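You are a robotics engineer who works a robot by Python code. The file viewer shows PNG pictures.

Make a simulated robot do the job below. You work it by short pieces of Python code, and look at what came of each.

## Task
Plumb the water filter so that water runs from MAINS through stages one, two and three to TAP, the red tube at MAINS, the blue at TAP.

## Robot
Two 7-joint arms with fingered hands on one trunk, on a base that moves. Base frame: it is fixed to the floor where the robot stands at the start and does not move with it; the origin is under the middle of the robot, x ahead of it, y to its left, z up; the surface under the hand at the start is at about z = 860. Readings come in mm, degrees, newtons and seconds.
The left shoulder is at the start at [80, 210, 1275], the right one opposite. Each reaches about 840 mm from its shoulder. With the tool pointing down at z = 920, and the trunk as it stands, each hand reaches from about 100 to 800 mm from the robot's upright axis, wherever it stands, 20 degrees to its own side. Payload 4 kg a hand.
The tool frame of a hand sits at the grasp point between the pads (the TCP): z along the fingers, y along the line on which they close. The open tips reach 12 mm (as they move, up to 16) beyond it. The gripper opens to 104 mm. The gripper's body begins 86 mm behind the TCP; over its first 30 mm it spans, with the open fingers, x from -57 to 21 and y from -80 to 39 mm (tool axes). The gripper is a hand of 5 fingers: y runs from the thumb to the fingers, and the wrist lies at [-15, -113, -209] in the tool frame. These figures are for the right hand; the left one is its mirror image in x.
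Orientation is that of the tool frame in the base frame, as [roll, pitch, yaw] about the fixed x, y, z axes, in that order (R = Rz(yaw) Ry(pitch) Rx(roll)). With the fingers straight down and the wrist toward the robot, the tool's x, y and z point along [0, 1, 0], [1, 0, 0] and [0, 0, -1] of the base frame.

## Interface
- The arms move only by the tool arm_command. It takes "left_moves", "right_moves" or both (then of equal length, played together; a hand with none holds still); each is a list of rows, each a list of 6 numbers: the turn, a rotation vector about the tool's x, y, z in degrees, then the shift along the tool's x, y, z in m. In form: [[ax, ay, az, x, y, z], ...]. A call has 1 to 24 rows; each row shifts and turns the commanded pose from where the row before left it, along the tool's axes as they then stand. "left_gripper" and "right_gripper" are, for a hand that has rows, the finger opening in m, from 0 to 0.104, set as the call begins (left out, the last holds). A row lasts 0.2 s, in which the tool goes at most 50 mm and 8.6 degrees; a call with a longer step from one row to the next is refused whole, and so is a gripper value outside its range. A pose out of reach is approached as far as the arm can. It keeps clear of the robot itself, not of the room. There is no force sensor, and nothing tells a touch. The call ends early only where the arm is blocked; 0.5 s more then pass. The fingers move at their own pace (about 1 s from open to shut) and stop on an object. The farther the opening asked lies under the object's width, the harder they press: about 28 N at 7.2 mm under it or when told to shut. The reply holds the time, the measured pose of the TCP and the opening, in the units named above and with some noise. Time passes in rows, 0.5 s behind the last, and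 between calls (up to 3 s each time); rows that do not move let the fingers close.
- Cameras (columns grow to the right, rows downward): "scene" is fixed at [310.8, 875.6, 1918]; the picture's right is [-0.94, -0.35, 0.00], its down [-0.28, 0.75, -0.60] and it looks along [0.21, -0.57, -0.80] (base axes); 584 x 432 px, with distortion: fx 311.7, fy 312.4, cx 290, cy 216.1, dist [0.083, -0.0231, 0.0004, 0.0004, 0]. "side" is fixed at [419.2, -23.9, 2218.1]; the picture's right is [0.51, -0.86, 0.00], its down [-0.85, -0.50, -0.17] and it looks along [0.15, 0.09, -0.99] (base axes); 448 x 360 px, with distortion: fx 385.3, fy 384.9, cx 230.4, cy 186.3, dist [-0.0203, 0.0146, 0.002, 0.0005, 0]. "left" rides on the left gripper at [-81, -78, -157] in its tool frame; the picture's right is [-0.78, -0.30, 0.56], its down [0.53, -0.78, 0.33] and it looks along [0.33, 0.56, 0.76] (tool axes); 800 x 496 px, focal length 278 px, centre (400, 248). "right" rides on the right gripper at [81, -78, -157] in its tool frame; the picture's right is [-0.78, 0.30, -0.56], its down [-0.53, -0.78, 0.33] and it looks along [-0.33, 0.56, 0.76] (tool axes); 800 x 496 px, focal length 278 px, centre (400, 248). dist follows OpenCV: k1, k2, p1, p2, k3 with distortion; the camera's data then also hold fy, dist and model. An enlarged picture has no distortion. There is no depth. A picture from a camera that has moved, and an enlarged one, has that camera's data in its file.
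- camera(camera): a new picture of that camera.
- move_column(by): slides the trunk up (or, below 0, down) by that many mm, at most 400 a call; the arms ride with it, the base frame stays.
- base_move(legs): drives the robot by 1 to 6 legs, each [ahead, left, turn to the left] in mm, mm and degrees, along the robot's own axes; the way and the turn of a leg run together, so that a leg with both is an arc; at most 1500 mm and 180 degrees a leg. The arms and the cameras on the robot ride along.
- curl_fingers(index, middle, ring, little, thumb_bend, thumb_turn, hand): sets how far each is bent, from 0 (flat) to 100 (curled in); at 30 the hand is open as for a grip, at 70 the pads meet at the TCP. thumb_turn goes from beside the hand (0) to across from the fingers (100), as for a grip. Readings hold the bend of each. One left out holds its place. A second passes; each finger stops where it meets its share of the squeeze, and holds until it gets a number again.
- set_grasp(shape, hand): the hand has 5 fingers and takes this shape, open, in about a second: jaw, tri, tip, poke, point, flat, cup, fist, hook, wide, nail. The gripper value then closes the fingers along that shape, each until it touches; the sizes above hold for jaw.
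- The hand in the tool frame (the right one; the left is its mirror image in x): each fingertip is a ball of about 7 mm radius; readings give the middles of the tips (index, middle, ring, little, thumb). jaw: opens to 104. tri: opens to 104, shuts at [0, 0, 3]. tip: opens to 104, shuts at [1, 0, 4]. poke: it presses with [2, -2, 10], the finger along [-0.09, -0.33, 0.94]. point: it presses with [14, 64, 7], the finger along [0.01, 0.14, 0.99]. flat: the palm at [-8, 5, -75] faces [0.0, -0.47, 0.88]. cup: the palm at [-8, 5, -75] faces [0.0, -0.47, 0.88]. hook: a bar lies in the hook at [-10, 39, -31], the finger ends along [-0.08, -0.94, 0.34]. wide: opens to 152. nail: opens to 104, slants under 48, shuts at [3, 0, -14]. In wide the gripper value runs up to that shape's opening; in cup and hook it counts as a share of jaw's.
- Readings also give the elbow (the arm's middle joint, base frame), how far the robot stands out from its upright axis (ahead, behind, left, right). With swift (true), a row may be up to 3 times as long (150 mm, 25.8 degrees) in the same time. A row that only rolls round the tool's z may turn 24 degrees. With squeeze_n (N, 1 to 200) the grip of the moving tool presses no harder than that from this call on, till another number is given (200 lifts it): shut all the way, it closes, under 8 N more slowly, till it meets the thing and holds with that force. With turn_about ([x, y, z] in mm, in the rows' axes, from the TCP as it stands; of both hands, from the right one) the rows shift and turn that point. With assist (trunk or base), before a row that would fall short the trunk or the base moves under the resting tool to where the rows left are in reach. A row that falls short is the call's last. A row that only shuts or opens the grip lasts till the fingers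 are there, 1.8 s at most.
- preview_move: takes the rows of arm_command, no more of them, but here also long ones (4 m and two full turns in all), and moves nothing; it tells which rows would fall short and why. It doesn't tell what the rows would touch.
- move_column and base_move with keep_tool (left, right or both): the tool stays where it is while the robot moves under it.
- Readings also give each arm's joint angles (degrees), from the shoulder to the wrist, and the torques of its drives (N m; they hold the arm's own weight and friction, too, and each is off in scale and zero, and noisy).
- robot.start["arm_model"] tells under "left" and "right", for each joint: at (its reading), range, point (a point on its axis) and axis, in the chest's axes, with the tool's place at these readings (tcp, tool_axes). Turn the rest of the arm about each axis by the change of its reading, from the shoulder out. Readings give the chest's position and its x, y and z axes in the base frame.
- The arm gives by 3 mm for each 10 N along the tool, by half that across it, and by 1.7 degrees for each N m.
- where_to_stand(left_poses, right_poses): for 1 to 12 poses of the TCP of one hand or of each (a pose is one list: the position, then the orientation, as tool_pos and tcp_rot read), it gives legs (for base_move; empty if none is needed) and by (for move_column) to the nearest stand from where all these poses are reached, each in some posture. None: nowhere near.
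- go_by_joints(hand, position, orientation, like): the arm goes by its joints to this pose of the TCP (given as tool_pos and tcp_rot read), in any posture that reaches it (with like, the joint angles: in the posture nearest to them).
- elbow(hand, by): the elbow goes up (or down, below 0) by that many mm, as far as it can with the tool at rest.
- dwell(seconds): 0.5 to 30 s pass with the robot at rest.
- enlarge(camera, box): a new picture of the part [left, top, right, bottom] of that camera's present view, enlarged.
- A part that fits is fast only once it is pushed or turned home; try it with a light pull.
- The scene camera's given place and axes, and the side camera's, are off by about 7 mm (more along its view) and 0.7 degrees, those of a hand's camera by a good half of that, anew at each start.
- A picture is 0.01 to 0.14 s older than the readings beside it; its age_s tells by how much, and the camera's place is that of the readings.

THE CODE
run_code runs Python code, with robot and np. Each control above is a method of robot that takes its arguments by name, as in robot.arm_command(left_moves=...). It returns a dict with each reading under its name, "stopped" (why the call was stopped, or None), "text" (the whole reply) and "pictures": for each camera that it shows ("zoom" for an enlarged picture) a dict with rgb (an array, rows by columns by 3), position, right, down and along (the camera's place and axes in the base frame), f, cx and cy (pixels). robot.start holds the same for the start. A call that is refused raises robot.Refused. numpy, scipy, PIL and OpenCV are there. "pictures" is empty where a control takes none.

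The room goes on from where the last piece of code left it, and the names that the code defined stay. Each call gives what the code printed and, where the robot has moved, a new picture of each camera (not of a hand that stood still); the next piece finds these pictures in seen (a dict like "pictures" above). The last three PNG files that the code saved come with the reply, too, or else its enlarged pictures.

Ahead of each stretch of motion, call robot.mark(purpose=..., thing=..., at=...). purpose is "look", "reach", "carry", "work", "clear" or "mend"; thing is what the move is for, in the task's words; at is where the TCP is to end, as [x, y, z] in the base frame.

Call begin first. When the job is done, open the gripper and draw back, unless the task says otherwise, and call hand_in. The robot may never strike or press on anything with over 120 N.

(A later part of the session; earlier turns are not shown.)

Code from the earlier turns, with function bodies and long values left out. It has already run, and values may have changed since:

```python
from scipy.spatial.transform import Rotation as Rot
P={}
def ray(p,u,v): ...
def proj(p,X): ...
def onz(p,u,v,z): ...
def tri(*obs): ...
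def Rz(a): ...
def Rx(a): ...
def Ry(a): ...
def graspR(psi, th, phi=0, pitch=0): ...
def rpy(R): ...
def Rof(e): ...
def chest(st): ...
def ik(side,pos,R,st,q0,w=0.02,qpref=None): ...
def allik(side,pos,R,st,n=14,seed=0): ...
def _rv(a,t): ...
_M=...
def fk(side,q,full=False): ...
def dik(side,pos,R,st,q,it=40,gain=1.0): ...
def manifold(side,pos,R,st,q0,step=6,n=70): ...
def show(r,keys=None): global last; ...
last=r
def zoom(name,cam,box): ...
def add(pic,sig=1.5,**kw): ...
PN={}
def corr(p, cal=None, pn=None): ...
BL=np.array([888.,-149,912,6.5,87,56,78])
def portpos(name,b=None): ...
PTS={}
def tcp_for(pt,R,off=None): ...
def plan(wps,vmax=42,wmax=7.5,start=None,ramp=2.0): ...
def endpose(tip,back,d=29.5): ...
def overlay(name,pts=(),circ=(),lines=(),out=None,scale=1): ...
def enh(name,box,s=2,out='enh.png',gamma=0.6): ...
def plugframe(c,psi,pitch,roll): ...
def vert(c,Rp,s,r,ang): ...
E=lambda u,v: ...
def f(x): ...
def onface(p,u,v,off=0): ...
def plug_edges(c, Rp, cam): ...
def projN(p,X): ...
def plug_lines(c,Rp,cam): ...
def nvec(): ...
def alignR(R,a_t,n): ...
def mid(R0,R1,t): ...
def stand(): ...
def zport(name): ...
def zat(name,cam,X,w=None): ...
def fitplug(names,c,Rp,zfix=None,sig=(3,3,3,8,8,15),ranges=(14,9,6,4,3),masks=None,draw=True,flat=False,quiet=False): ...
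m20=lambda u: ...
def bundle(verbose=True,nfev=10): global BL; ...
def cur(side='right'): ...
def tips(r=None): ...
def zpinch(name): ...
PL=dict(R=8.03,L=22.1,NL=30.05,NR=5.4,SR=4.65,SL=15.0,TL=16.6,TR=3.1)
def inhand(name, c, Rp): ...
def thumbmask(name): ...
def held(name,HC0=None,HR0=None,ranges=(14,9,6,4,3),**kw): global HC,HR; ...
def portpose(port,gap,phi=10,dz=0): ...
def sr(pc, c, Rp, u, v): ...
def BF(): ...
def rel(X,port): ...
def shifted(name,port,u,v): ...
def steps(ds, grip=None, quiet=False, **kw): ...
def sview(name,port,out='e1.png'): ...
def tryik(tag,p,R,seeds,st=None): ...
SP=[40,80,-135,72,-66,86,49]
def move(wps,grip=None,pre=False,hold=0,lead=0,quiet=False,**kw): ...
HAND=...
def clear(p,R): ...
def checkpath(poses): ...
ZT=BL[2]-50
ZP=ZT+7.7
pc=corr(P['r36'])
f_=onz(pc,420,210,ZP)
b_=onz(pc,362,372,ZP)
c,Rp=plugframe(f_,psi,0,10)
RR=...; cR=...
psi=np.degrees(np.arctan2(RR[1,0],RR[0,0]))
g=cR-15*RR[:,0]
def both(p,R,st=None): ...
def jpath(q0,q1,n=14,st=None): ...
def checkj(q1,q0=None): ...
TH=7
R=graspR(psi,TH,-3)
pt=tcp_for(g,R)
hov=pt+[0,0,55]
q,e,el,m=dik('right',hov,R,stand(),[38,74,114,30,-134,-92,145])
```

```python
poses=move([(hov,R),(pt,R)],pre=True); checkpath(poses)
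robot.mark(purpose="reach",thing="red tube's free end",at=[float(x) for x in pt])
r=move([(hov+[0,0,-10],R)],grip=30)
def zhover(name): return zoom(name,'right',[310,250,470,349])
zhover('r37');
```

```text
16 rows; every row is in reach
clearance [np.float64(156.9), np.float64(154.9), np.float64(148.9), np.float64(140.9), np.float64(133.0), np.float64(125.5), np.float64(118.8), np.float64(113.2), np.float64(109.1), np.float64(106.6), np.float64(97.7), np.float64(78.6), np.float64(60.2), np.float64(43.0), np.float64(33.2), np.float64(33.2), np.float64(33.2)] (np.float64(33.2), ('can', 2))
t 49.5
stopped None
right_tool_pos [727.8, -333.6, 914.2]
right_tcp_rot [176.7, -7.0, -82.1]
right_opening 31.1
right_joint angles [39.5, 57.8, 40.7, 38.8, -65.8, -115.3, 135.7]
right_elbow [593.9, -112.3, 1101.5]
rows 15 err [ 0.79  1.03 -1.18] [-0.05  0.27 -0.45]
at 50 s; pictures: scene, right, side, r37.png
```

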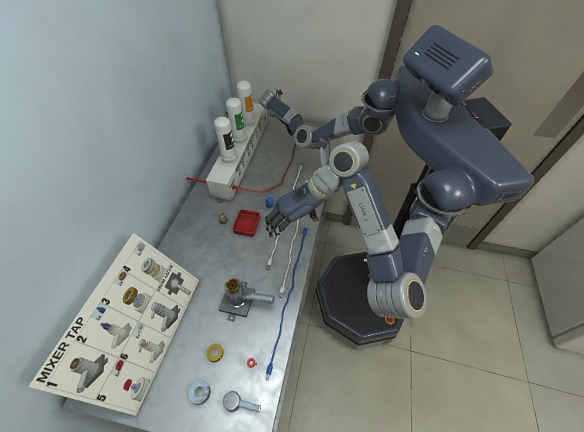

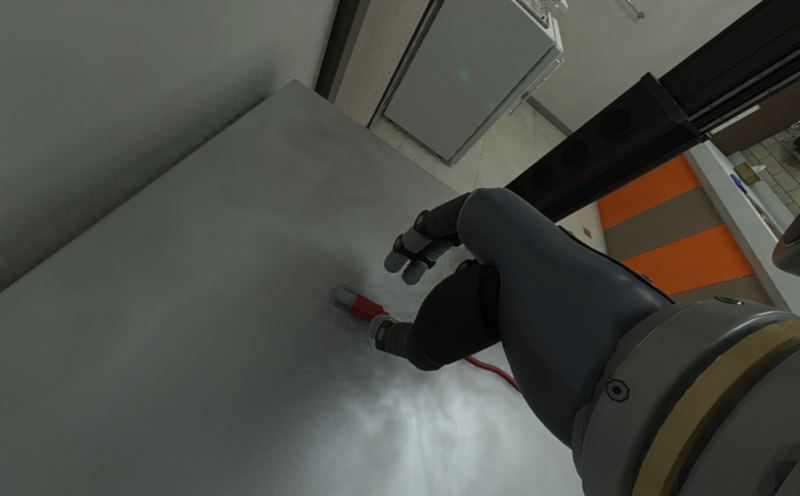

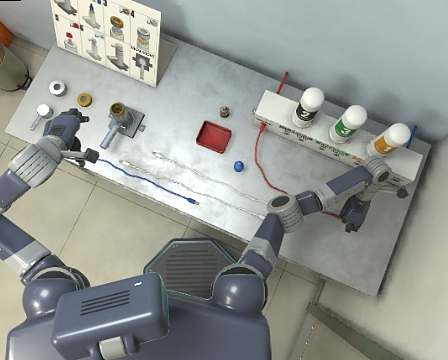

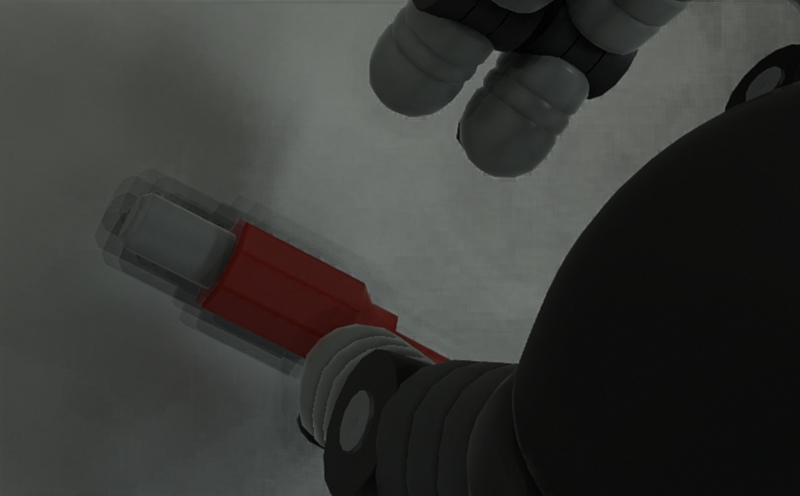

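```python
def locate(name,c,Rp,draw=False,**kw):
    return fitplug(name,c,Rp,zfix=ZP,flat=True,sig=(4,4,3,8,8,30),masks=thumbmask(name),draw=draw,**kw)
c37,R37=locate('r37',onz(corr(P['r37']),218,262,ZP),RR,draw=True)
print(tri((corr(P['r37']),*proj(corr(P['r37']),c37)),(corr(P['r36']),*proj(corr(P['r36']),cR))))
def grasp_pose(c,Rp,s=14.0):
    psi=np.degrees(np.arctan2(Rp[1,0],Rp[0,0])); R=graspR(psi,TH,-3); pt=tcp_for(c-s*Rp[:,0],R); pt[2]=ZT+10.3; return pt,R
pt,R=grasp_pose((c37*2+cR)/3,R37); print(pt)
```

```text
['r37'] front [ 729.05 -350.58  867.48] yaw/pitch/roll [-82.58  -0.     0.66] inl 82 / 104 sd [0.09 0.1  0.1  0.45 0.2  1.54]
(array([ 728.73, -350.28,  866.42]), [0.2, 0.2])
[ 727.32 -336.08  870.08]
at 50 s; pictures: o_r37.png
```

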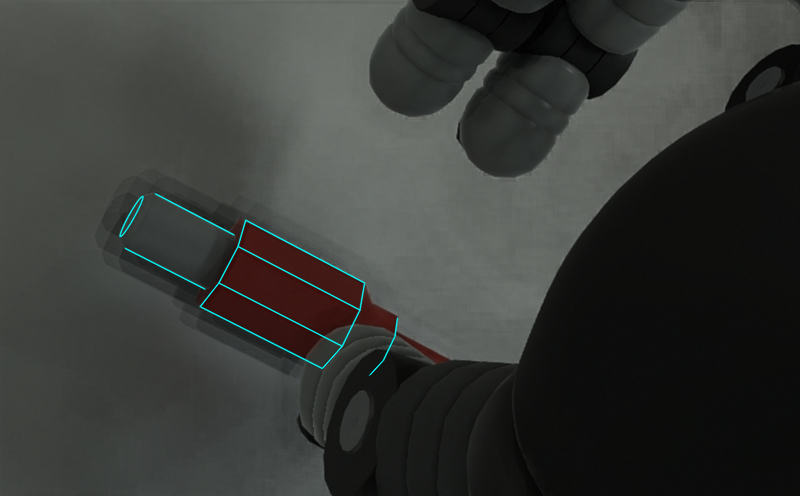

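```python
tq0=np.array(last['right_joint torques'])
r=move([(pt+[0,0,14],R),(pt,R)],vmax=18,ramp=2); print(tq0,last['right_joint torques'])
zpinch('r38'); c38,R38=fitplug('r38',c37,R37,flat=True,draw=False)
print('tips in plug frame',[(Rz(np.degrees(np.arctan2(R38[1,0],R38[0,0]))).T@(tips()[i]-c38)).round(1) for i in (0,1,4)])
```

```text
t 50.9
stopped None
right_tool_pos [726.5, -337.0, 872.8]
right_tcp_rot [177.3, -7.1, -82.1]
right_opening 31.9
right_joint angles [41.5, 56.5, 41.5, 32.4, -63.8, -109.6, 140.7]
right_elbow [589.8, -119.5, 1095.1]
rows 5 err [-0.82 -0.92  2.72] [-0.06 -0.33  0.15]
[ 0.27 11.79 -1.26  3.75 -0.44 -0.54  0.06] [0.74, 9.33, 0.02, 2.74, -0.04, -0.25, 0.01]
['r38'] front [ 728.47 -350.42  867.51] yaw/pitch/roll [-82.44  -0.01  -0.28] inl 94 / 104 sd [0.21 0.32 0.57 0.3  0.19 1.17]
tips in plug frame [array([ -4.7, -21.2,   2.9]), array([-21.9, -22.7,   0.5]), array([-14. ,  22.5,   2.8])]
at 51 s; pictures: scene, right, side, r38.png
```

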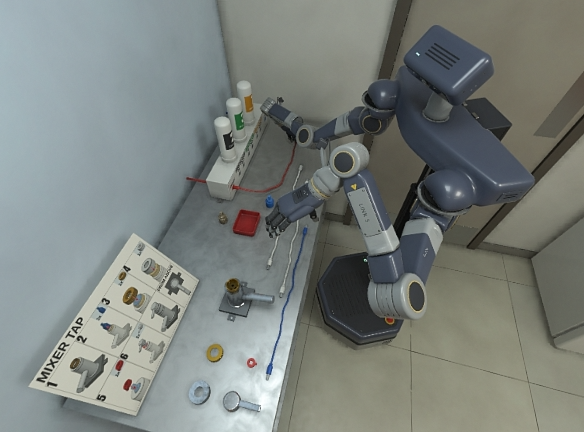

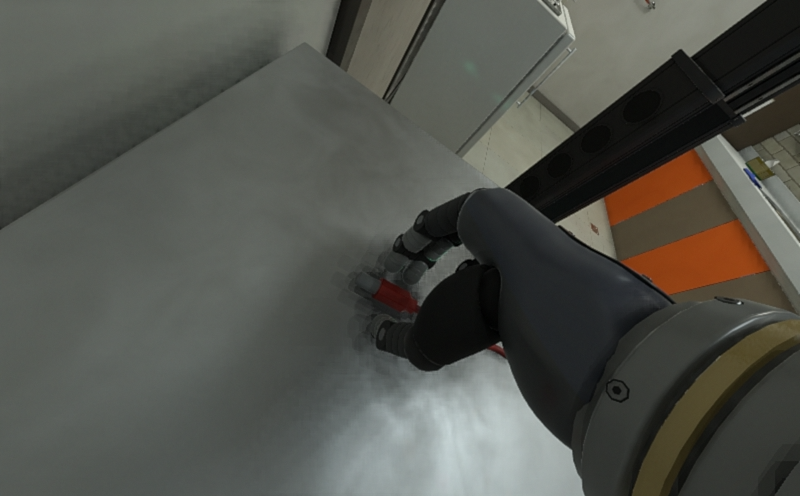

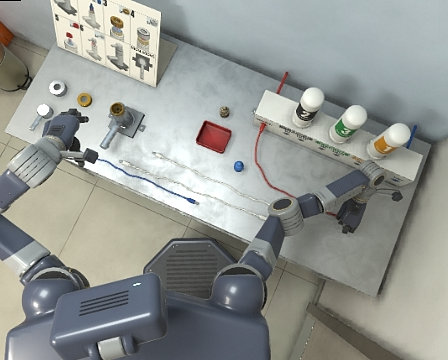

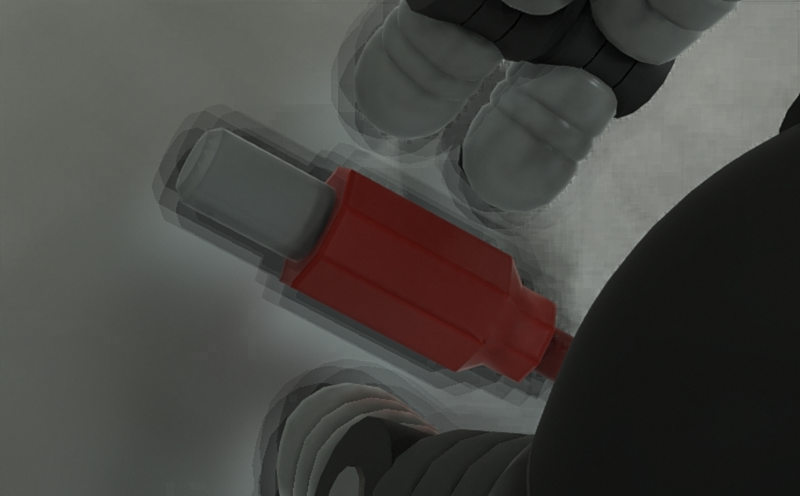

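```python
r=robot.arm_command(right_moves=[[0]*6],right_gripper=0.0,squeeze_n=16); show(r,['t','right_opening','right_fingertips'])
HC=np.array([14,-5.,4.5]); HR=R38.T@R38*1.0; p,R=cur(); HR=R.T@R38
zpinch('r39'); held('r39',ranges=(20,14,9,6,4,3));
```

```text
t 51.6
right_opening 15.4
right_fingertips [[8.7, 13.7, 4.2], [-9.3, 13.2, 4.7], [-24.6, -6.6, -54.9], [-36.1, -7.9, -61.7], [-1.4, -20.5, 4.1]]
['r39'] front [ 734.46 -349.36  869.53] yaw/pitch/roll [-80.55  -1.8   -7.18] inl 72 / 104 sd [0.5  0.67 1.34 0.49 1.13 1.51]
in hand [12.27 -5.37  5.52] [ 0.99 -0.03  0.15] tip [27.78 -5.89  7.93] fingers [array([ -4.4, -18.9,  -0.9]), array([-22. , -17.6,  -4. ]), array([-13.2,  15.6,   0.6])]
at 52 s; pictures: scene, right, side, r39.png, o_r39.png
```

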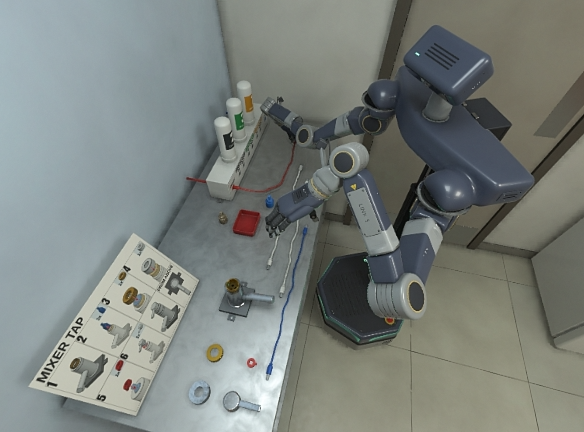

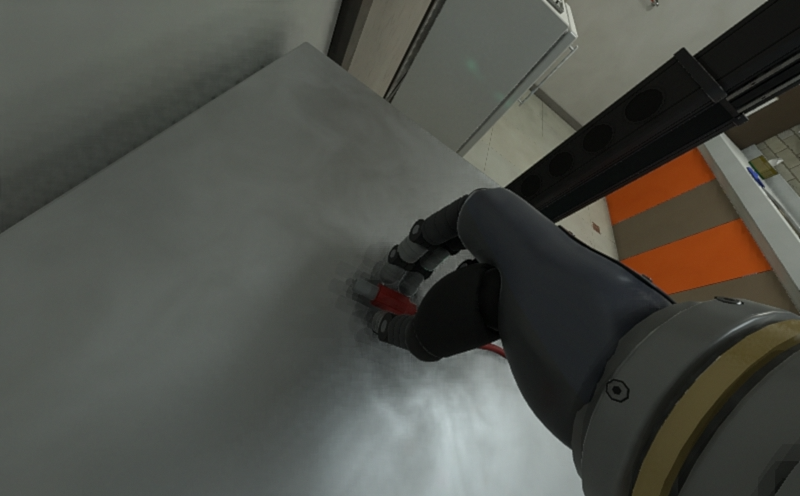

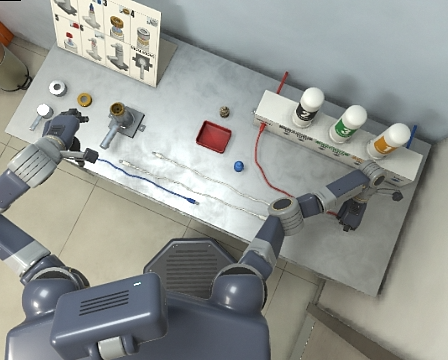

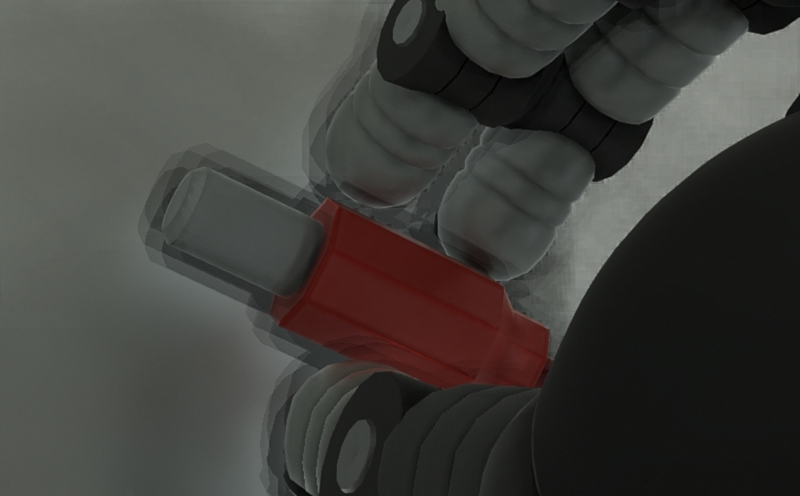

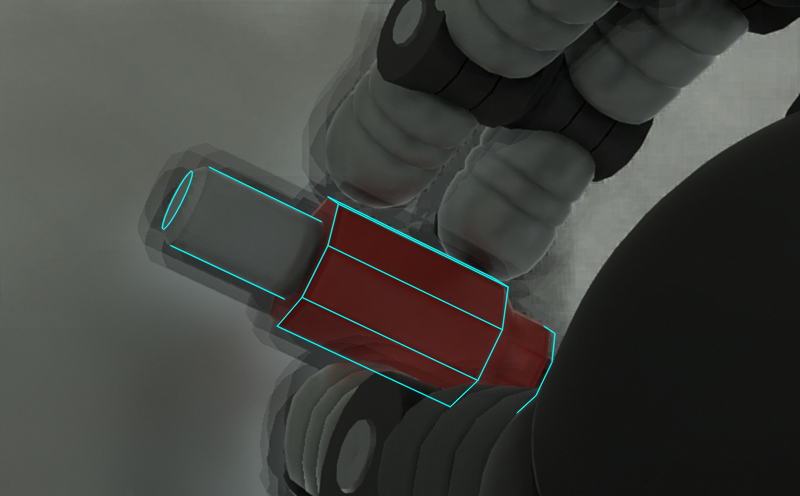

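```python
r=robot.arm_command(right_moves=[[0]*6]*2,right_gripper=0.0,squeeze_n=16); show(r,['t','right_opening','right_fingertips','right_joint torques','right_bend'])
zpinch('r40'); held('r40',draw=False);
```

```text
t 52.7
right_opening 7.0
right_fingertips [[9.0, 7.8, 3.6], [-9.5, 9.5, 4.6], [-24.8, -6.3, -60.9], [-36.3, -7.0, -66.6], [-0.2, -15.8, 4.1]]
right_joint torques [1.03, 8.74, 0.16, 1.98, -0.09, -0.47, 0.04]
right_bend [69.0, 68.0, 99.0, 100.0, 65.0, 100.0]
['r40'] front [ 734.12 -348.81  868.6 ] yaw/pitch/roll [-81.8    0.06  -5.08] inl 67 / 104 sd [0.46 0.5  1.42 0.48 1.   1.52]
in hand [12.15 -5.33  6.22] [ 0.99 -0.01  0.12] tip [27.73 -5.44  8.14] fingers [array([ -3.5, -13.2,   1.6]), array([-21.8, -14.6,  -1.7]), array([-12.4,  10.5,   1.1])]
at 53 s; pictures: scene, side, r40.png
```

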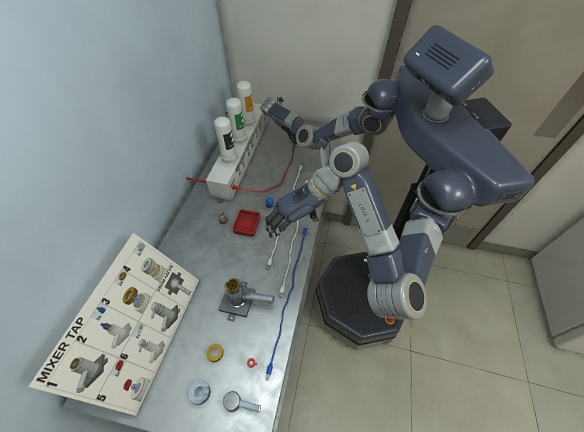

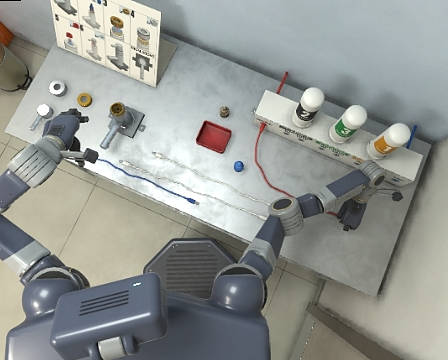

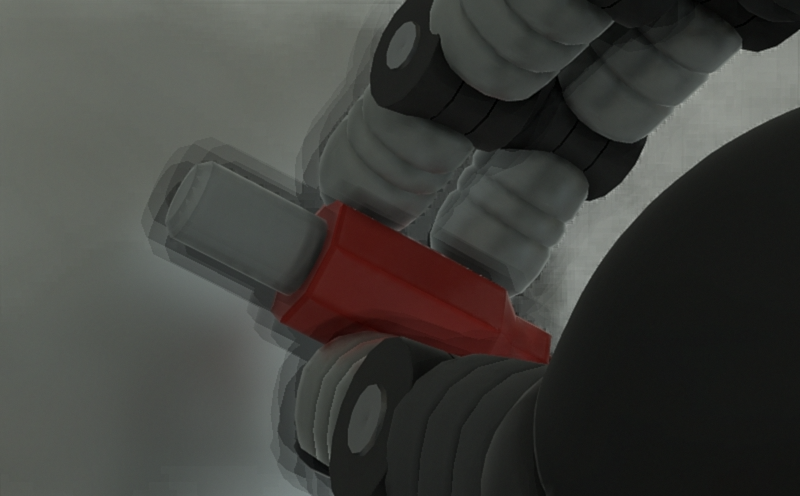

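```python
p0,R0=cur(); p1,R1=portpose('1IN',50,13); pe,Re=portpose('1IN',-16,13)
print(clear(p1,R1),clear(pe,Re),[clear(*portpose('1IN',-16,ph)) for ph in (8,11,14,17)])
wp=[(p0+[2,2,20],mid(R0,R1,.02)),(np.array([765,-298,911.]),mid(R0,R1,.55)),(p1-nvec()*18,mid(R0,R1,.92)),(p1,R1)]
checkpath(move(wp+[(pe,Re)],pre=True,wmax=6.5))
robot.mark(purpose="carry",thing="red tube to stage one IN",at=[float(x) for x in pe])
r=move(wp,wmax=6.5,vmax=30); print(r['right_fingertips'])
zoom('r41','right',[305,235,465,334]); held('r41'); zoom('r42','right',[170,130,400,380]);
```

```text
(np.float64(38.8), ('can', 0)) (np.float64(-2.3), ('block', 8)) [(np.float64(-2.3), ('block', 8)), (np.float64(-2.3), ('block', 8)), (np.float64(-2.3), ('block', 8)), (np.float64(-2.3), ('block', 8))]
18 rows; every row is in reach
clearance [np.float64(34.6), np.float64(34.8), np.float64(38.0), np.float64(45.3), np.float64(54.2), np.float64(64.0), np.float64(63.6), np.float64(55.9), np.float64(50.0), np.float64(46.0), np.float64(43.5), np.float64(42.2), np.float64(42.0), np.float64(42.3), np.float64(42.4), np.float64(40.9), np.float64(23.8), np.float64(8.0), np.float64(-2.3)] (np.float64(-2.3), ('block', 8))
t 56.5
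stopped None
right_tool_pos [831.0, -272.9, 908.4]
right_tcp_rot [-166.8, -6.2, 4.8]
right_opening 6.0
right_joint angles [29.0, 42.4, 33.0, 68.4, -38.6, -86.3, 56.5]
right_elbow [540.9, -72.8, 1041.1]
rows 17 err [-1.3  -0.28 -4.77] [ 0.06  0.56 -0.08]
[[8.3, 8.8, 4.3], [-7.9, 9.9, 4.2], [-25.4, -3.3, -66.2], [-37.5, -4.5, -69.4], [-0.6, -15.2, 3.3]]
['r41'] front [ 843.79 -267.69  902.91] yaw/pitch/roll [ 6.99 -4.34  7.69] inl 63 / 104 sd [0.61 0.67 1.65 0.75 1.59 1.96]
in hand [12.52 -2.44  7.64] [0.98 0.01 0.19] tip [27.94 -2.37 10.57] fingers [array([ -4.7, -11.4,   1.4]), array([-20.6, -12.3,  -1.6]), array([-13.8,  12.5,   3. ])]
at 59 s; pictures: scene, right, side, r41.png, o_r41.png, r42.png
```

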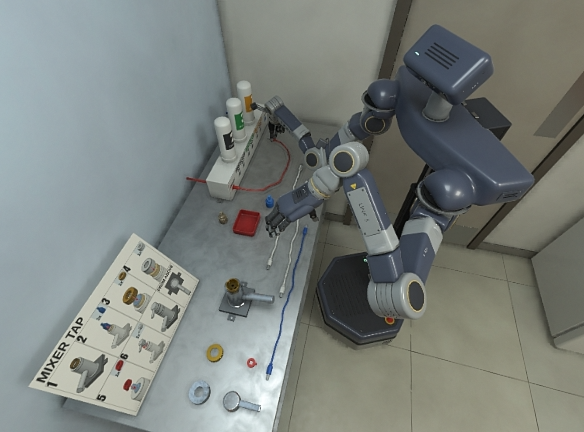

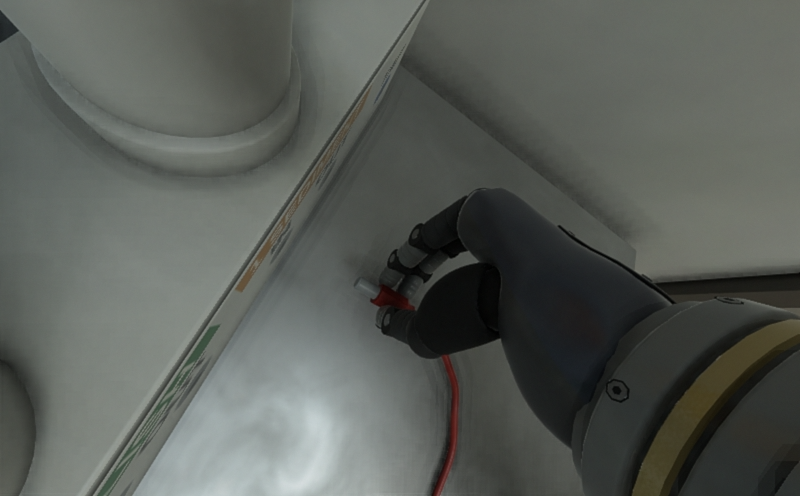

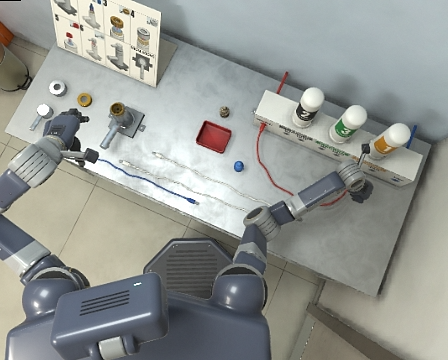

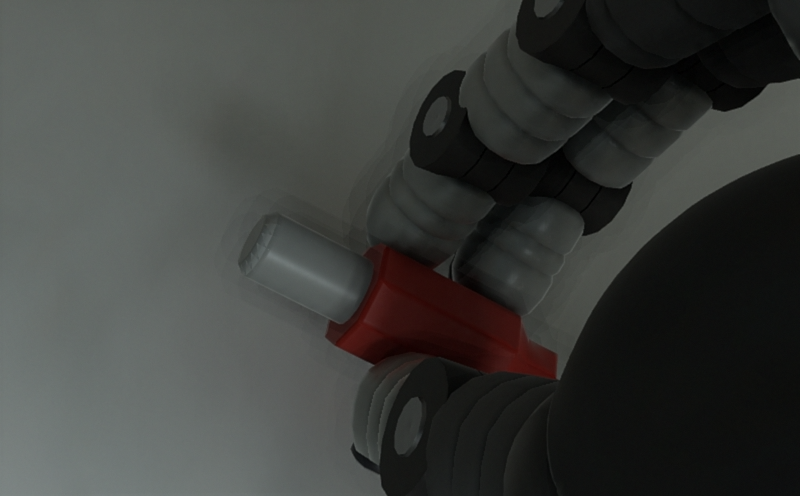

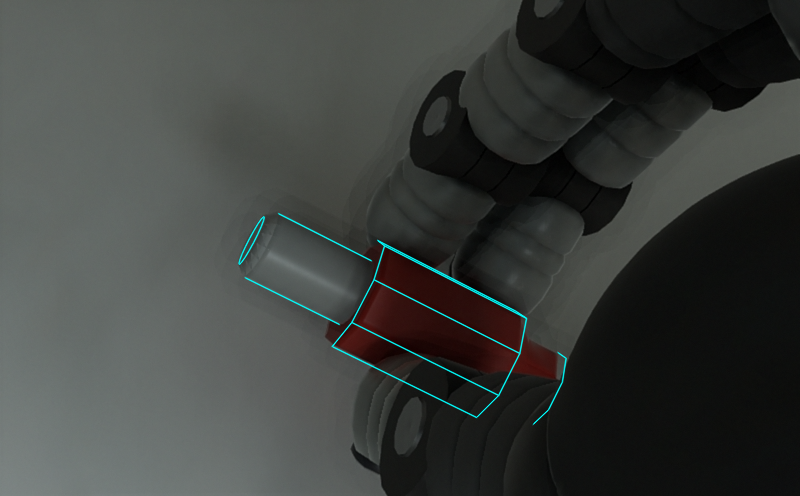

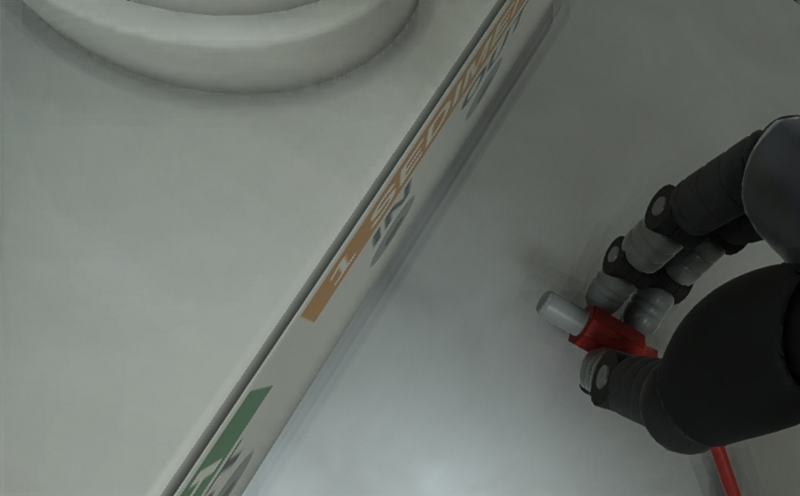

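```python
def sview(name,port,out='e1.png',gap=20,w=160):
    zat(name,'scene',portpos(port)-nvec()*gap); u,v=proj(corr(P[name]),portpos(port)); u=int(u);v=int(v)
    s=800//w; box=[u-30,v-w*3//10,u-30+w,v+w*3//10+20]
    enh(name,box,s,out,0.8); P[name]['crop']=(box[0],box[1],s); return P[name]['crop']
def cu(name,u,v):
    x,y,s=P[name]['crop']; return (x+(u+.5)/s-.5,y+(v+.5)/s-.5)
print(sview('c19','1IN',gap=50))
enh('r41',[220,190,580,400],3,'e2.png',0.6)
zoom('r43','right',[215,205,348,300]);
```

```text
(208, 161, 5)
at 59 s; pictures: e1.png, e2.png, r43.png
```

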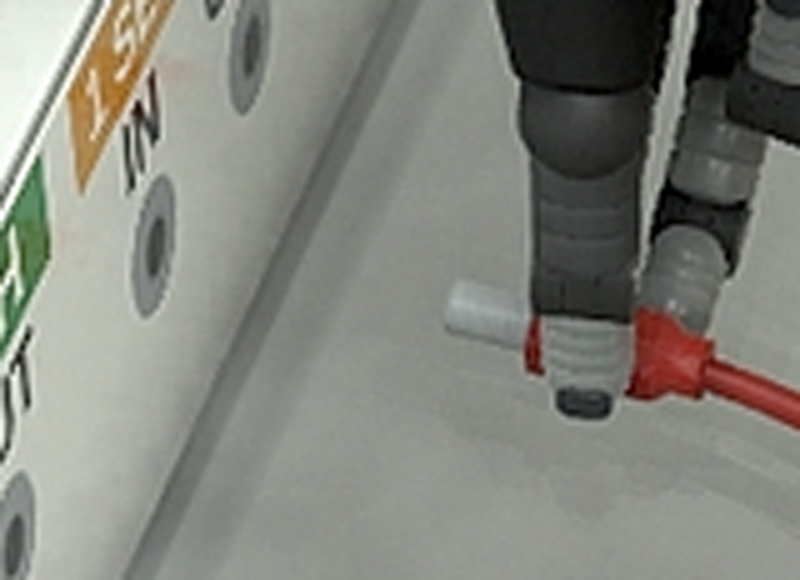

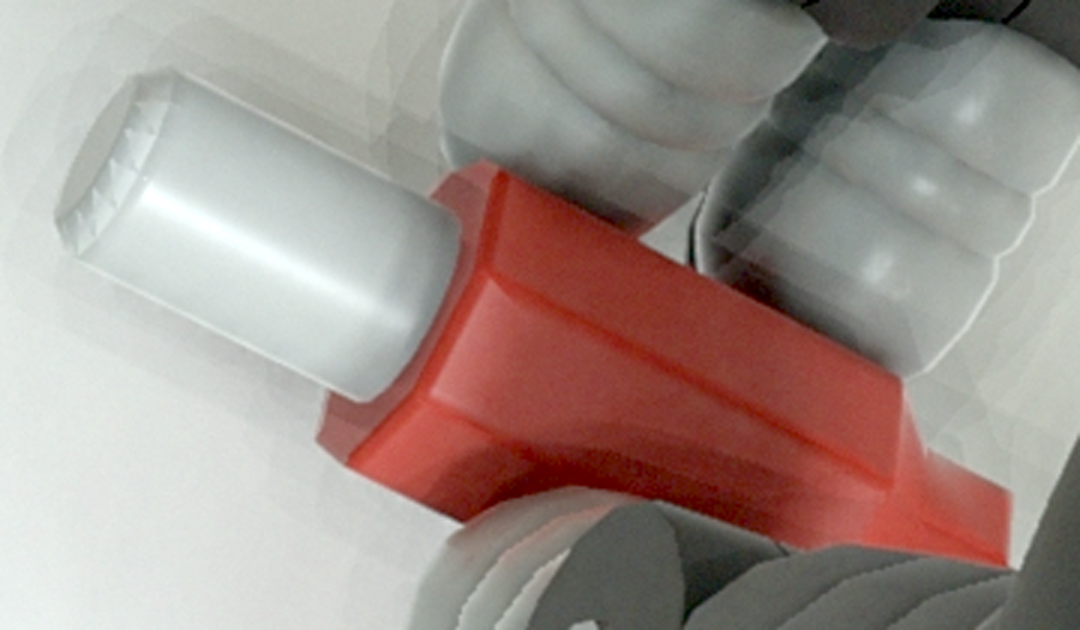

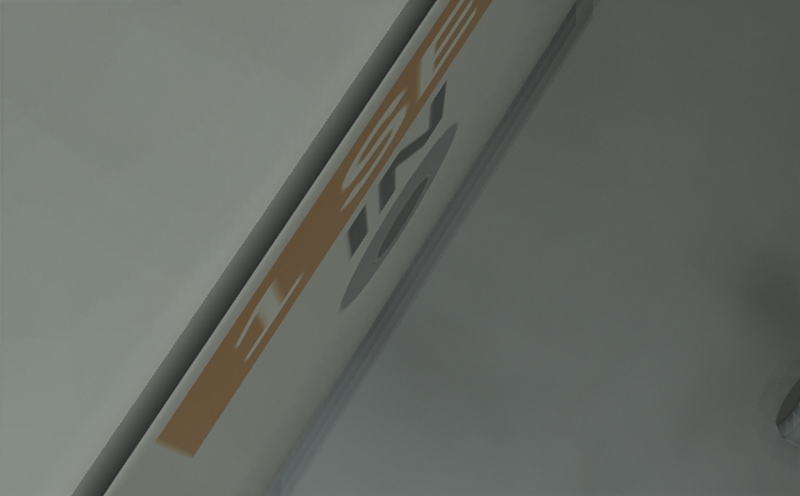

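```python
_pe_old=plug_edges
def plug_edges(c,Rp,cam):
    out=_pe_old(c,Rp,cam); v=Rp.T@(cam-c); a0=np.degrees(np.arctan2(v[1],v[2])); I=np.eye(3)
    tang=lambda a:np.array([0,np.cos(np.radians(a)),-np.sin(np.radians(a))])
    if v[0]>15:
        for k in range(8):
            a=45*k; d=abs((a+22.5-a0+180)%360-180)
            if d>=84:
                A=vert(0,I,0,PL['R'],a);B=vert(0,I,0,PL['R'],a+45)
                for t in(.15,.35,.55,.75,.9):
                    X=A+t*(B-A); lat=abs(X@tang(a0))
                    if lat>PL['SR']+.6: out.append((X,(B-A)/np.linalg.norm(B-A),1.))
        for a in np.linspace(-60,60,7): out.append((vert(0,I,0,PL['SR'],a0+a),tang(a0+a),1.))
        for a in np.linspace(110,250,7): out.append((vert(0,I,PL['TL'],PL['TR'],a0+a),tang(a0+a),1.))
    return out
add('r43',2,_1IN=(404,217),L1tl=(156,440),L1bl=(194,458)); add('r42',2,L3tr=(250,390),L3br=(272,386))
add('c19',0.7,_1IN=cu('c19',155,246),_1OUT=cu('c19',250,48),_3OUT=cu('c19',15,545))
bundle(); print(PN[('right',last['t'])])
def stereo(rname,sname,port,uport,utip,uback,set_=True):
    global HC,HR
    c,Rp=held(rname,ranges=(10,7,5,4,3),draw=False)
    pr=corr(P[rname]); ps=shifted(sname,port,*cu(sname,*uport))
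    for it in range(2):
        tip=c+PL['TL']*Rp[:,0]; back=c-PL['NL']*Rp[:,0]
        if it==0: print('mono',rel(tip,port),rel(back,port))
        a=tri((pr,*proj(pr,tip)),(ps,*cu(sname,*utip))); b=tri((pr,*proj(pr,back)),(ps,*cu(sname,*uback)))
        print('stereo',rel(a[0],port),a[1],rel(b[0],port),b[1],'len',np.linalg.norm(a[0]-b[0]).round(1))
        ax=(a[0]-b[0])/np.linalg.norm(a[0]-b[0]); Rs=alignR(Rp,np.array([1.,0,0]),ax); cs=a[0]-PL['TL']*ax
        if it==0: c,Rp=fitplug(rname,cs,Rs,masks=thumbmask(rname),ranges=(8,5,4,3),sig=(2,2,2,4,4,10))
    d=BF().T@ax; print('yaw,pitch vs port',np.degrees(np.arctan2(d[1],d[0])).round(1),np.degrees(np.arcsin(d[2])).round(1))
    if set_: p,R=cur(); HC,HR=R.T@(cs-p),R.T@Rs; print('in hand',HC,HR[:,0],'fingers',[(HR.T@(np.array(last['right_fingertips'][i])-HC)).round(1) for i in(0,1,4)])
stereo('r41','c19','1IN',(155,246),(452,305),(705,368))
```

```text
block [ 896.53 -151.04  910.05    6.83   87.13   55.81   78.99] sd [0.43 0.42 0.84 0.09 0.27 0.21 0.26]
right [ 1.6   2.79  1.72 -0.16  0.01 -0.4 ] sd [0.47 0.48 0.81 0.09 0.08 0.08]
rms 0.5052584326412615 []
[ 0.42  0.16  0.08  0.   -0.03  0.02]
['r41'] front [ 844.65 -267.27  904.74] yaw/pitch/roll [ 7.21 -1.62  6.81] inl 84 / 133 sd [0.16 0.26 0.74 0.49 0.78 1.45]
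in hand [13.15 -3.04  6.06] [ 0.99 -0.01  0.14] tip [28.69 -3.18  8.29] fingers [array([ -5.2, -11.8,  -0.3]), array([-21.2, -12.5,  -2.6]), array([-13.9,  12.1,   2.1])]
c19 port residual [-0.13 -0.  ]
mono [-49.65  -2.23  -5.76] [-95.38  -2.53  -4.46]
stereo [-50.39  -2.66  -5.56] [0.9, 0.9] [-96.4   -2.69  -9.04] [1.1, 1.1] len 46.1
['r41'] front [ 844.36 -267.76  902.55] yaw/pitch/roll [8.31 1.8  6.87] inl 96 / 133 sd [0.26 0.22 0.65 0.51 0.66 1.44]
stereo [-50.46  -2.54  -5.43] [0.8, 0.8] [-95.8   -3.43 -10.05] [0.7, 0.7] len 45.6
yaw,pitch vs port 1.1 5.8
in hand [12.25 -2.14  7.52] [ 1.   -0.05  0.02] fingers [array([ -4.6, -11. ,   2. ]), array([-20.8, -11.2,   1.8]), array([-12.2,  13.2,   5.4])]
at 59 s; pictures: o_r41.png
```

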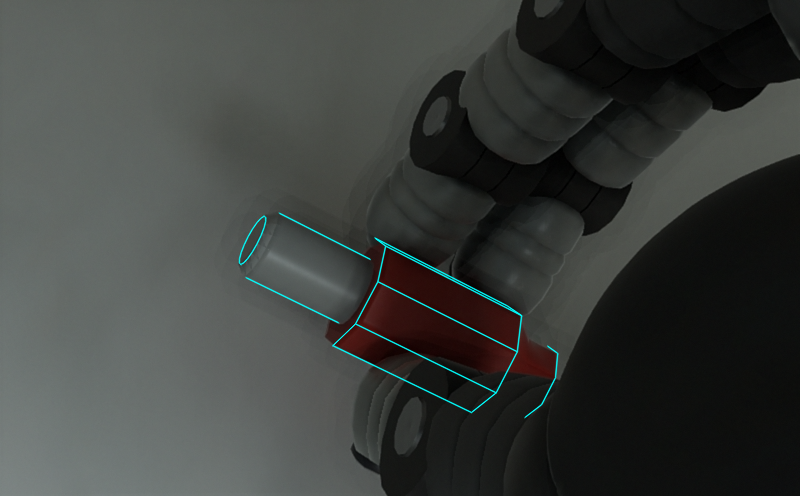

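```python
def approach(port,gap,frac=1.0,pitch_keep=0.0,nmin=3,dz=0,dy=0):
    p0,R0=cur(); n=Rz(BL[3])@Ry(-pitch_keep)@np.array([1.,0,0])
    R1=mid(R0,alignR(R0,HR[:,0],n),frac); tipH=HC+PL['TL']*HR[:,0]
    p1=portpos(port)-nvec()*gap-R1@tipH+BF()@np.array([0,dy,dz])
    d=BF().T@(p1-p0); pm=p0+BF()@(d*np.array([.6,.9,.9]))
    print('shift',d.round(1),'turn',np.degrees(BF().T@Rot.from_matrix(R1@R0.T).as_rotvec()).round(1),'clear',clear(p1,R1),clear(p1+nvec()*(gap+16),R1))
    return [(pm,mid(R0,R1,.9)),(p1,R1)]
wp=approach('1IN',8,pitch_keep=3)
r=move(wp,vmax=16,ramp=1.5,quiet=True); print(r['right_fingertips'],r['right_opening'])
zoom('r44','right',[305,235,465,334]); print(sview('c20','1IN'))
```

```text
shift [42.6  3.1  6.8] turn [ 0.1  2.8 -1.1] clear (np.float64(15.6), ('can', 0)) (np.float64(-3.5), ('block', 8))
t 60.1
stopped None
rows 5 err [-0.17 -0.6  -0.12] [-0.01 -0.3  -0.1 ]
[[8.3, 8.8, 4.3], [-9.9, 8.7, 3.2], [-25.4, -3.3, -66.2], [-37.5, -4.5, -69.4], [-1.0, -14.9, 2.9]] 5.9
(241, 167, 5)
at 62 s; pictures: scene, right, side, r44.png, c20.png, e1.png
```

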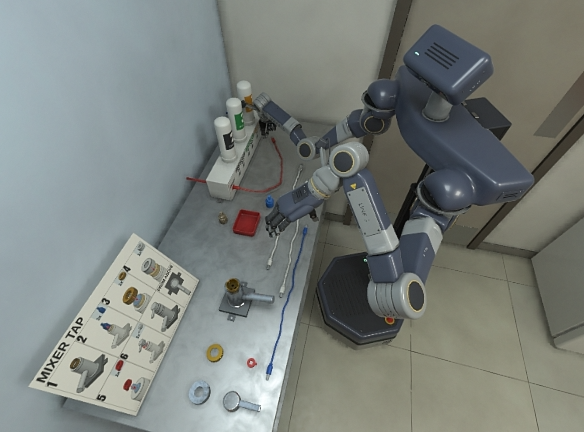

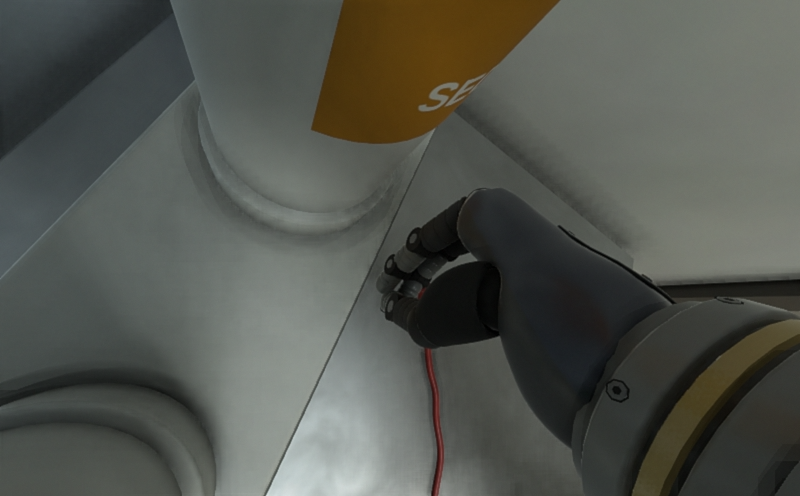

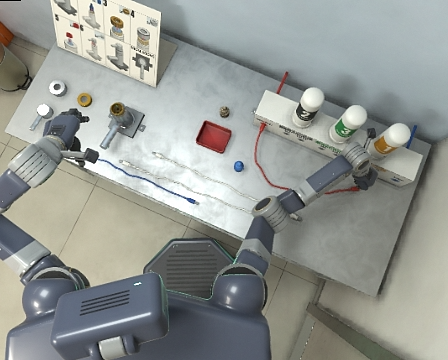

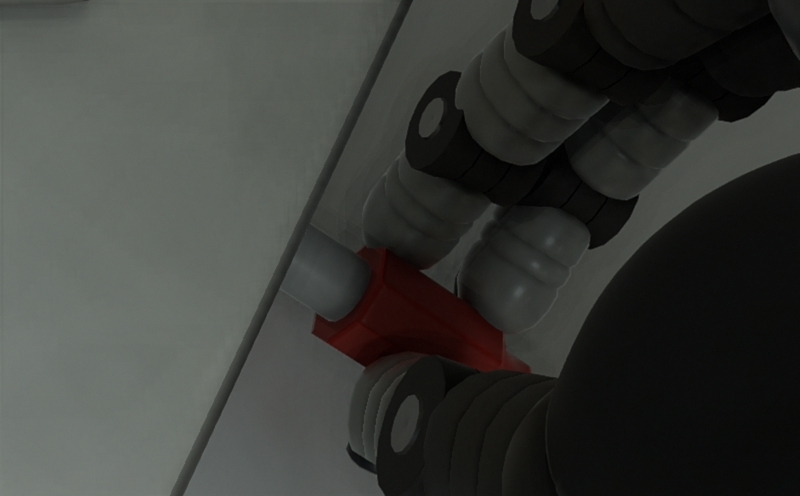

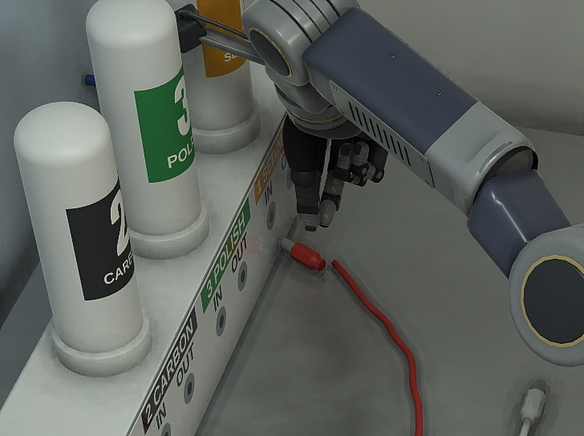

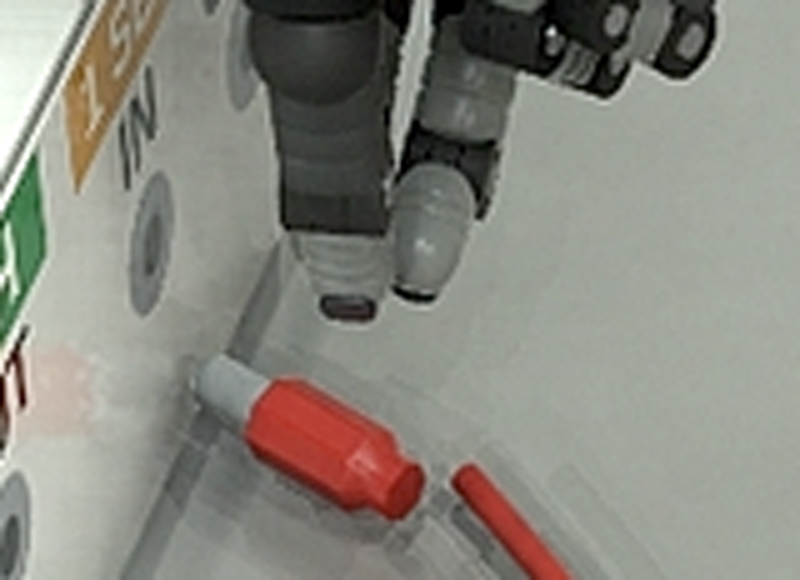

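```python
r=robot.camera(camera='right'); print(r['text'])
zat('c21','scene',portpos('1IN')-nvec()*40+[0,0,-30]); zoom('r45','right',[330,250,490,400]); zoom('s7','side',[250,140,400,235]);
```

```text
taken
at 62 s; pictures: c21.png, r45.png, s7.png
```

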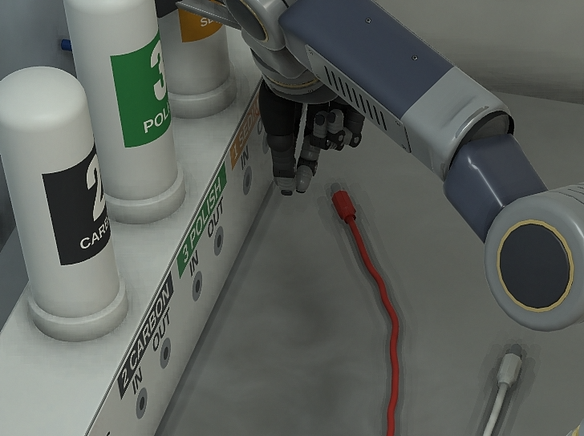

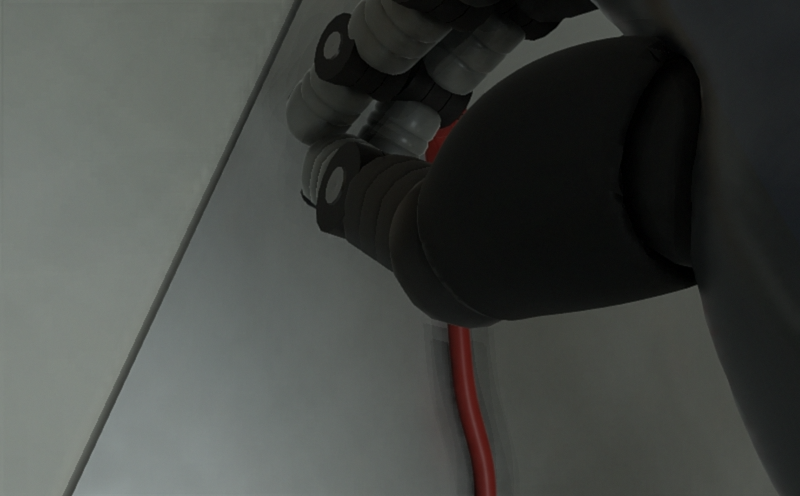

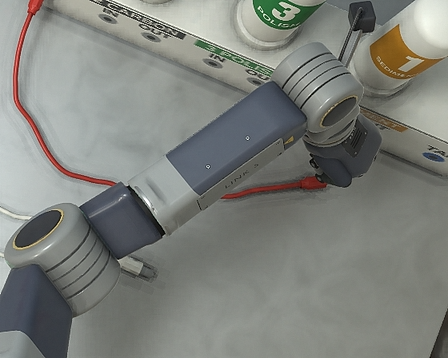

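```python
p,R=cur()
zat('c22','scene',p+R@np.array([86,-86,-168.])); zat('s8','side',p+R@np.array([86,-86,-168.]))
def cube(c,h):
    C=np.array([P['r45']['right'],P['r45']['down'],P['r45']['along']]).T; X=p+R@np.array(c,float); L=[]
    import itertools
    V=list(itertools.product((-1,1),repeat=3))
    for a in V:
        for b in V:
            if a<b and sum(x!=y for x,y in zip(a,b))==1: L.append([X+C@(np.array(a)*h),X+C@(np.array(b)*h)])
    return L
overlay('c22',lines=cube((86,-86,-168),14)); overlay('s8',lines=cube((86,-86,-168),14))
pc=corr(P['c21']); f_=onz(pc,339,195,ZP); b_=onz(pc,351,219,ZP); print(f_,b_,np.linalg.norm(f_-b_),endpose(f_,b_,15),rel(endpose(f_,b_,15)[0],'1IN'))
print(onz(corr(P['s7']),302,184,ZP))
```

```text
[ 851.59 -314.12  867.48] [ 829.85 -288.18  867.48] 33.84207913235607 (array([ 841.95, -302.62,  867.48]), np.float64(-50.03362449538481)) [-72.22 -37.11 -42.56]
[ 832.43 -290.01  867.48]
at 62 s; pictures: s8.png, o_c22.png, o_s8.png
```

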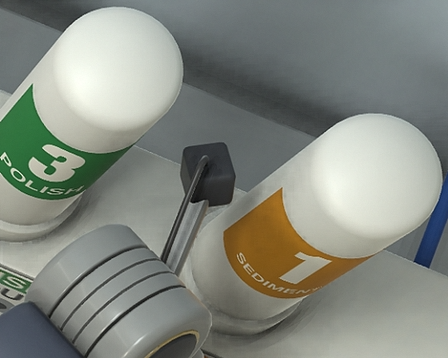

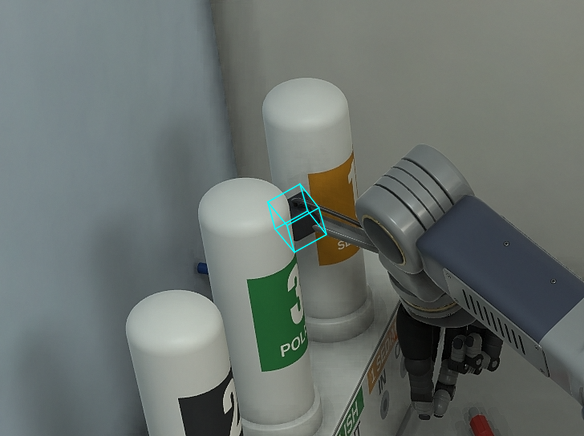

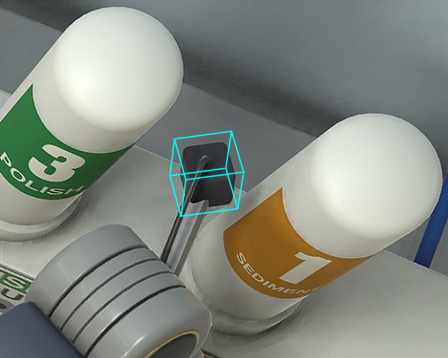

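```python
HAND[0]=((86,-86,-168),18)
gR,psiR=endpose(f_,b_,15)
Rs=graspR(BL[3],25,16); MID=np.array([-9,22,4.])
m0=gR+BF()@np.array([72-47,3,0]); m0[2]=ZT+8.3
ps0=m0-Rs@MID; p0,R0=cur(); n=nvec(); e=ps0+np.array([-100,-8,0])
wp=[(p0-n*6+[0,0,0],mid(R0,Rs,.75)),(ps0+[0,0,16],Rs),(ps0+[-3,0,0],Rs),(ps0+[-20,-1,0],Rs),(e,Rs),(e+[6,0,14],Rs),(e+[6,0,48],Rs)]
poses=move(wp,pre=True,vmax=18,ramp=1.5,wmax=6); checkpath(poses)
robot.mark(purpose="mend",thing="red tube's free end, drawn out from the block",at=[float(x) for x in e])
r=move(wp,grip=30,vmax=18,ramp=1.5,wmax=6)
zoom('r46','right',[360,235,520,334]);
```

```text
15 rows; every row is in reach
clearance [np.float64(20.2), np.float64(20.8), np.float64(26.7), np.float64(35.6), np.float64(37.9), np.float64(38.7), np.float64(45.8), np.float64(62.9), np.float64(80.0), np.float64(97.0), np.float64(114.1), np.float64(131.2), np.float64(134.3), np.float64(132.8), np.float64(132.8), np.float64(132.8)] (np.float64(20.2), ('can', 0))
t 65.3
stopped None
right_tool_pos [775.5, -285.6, 929.2]
right_tcp_rot [-162.6, -23.6, -0.4]
right_opening 29.3
right_joint angles [25.4, 26.2, 41.1, 94.7, -19.9, -83.6, 55.1]
right_elbow [464.0, -66.5, 1000.6]
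rows 15 err [-1.07 -0.66 -0.09] [-0.14  0.37  0.03]
at 65 s; pictures: scene, right, side, r46.png
```

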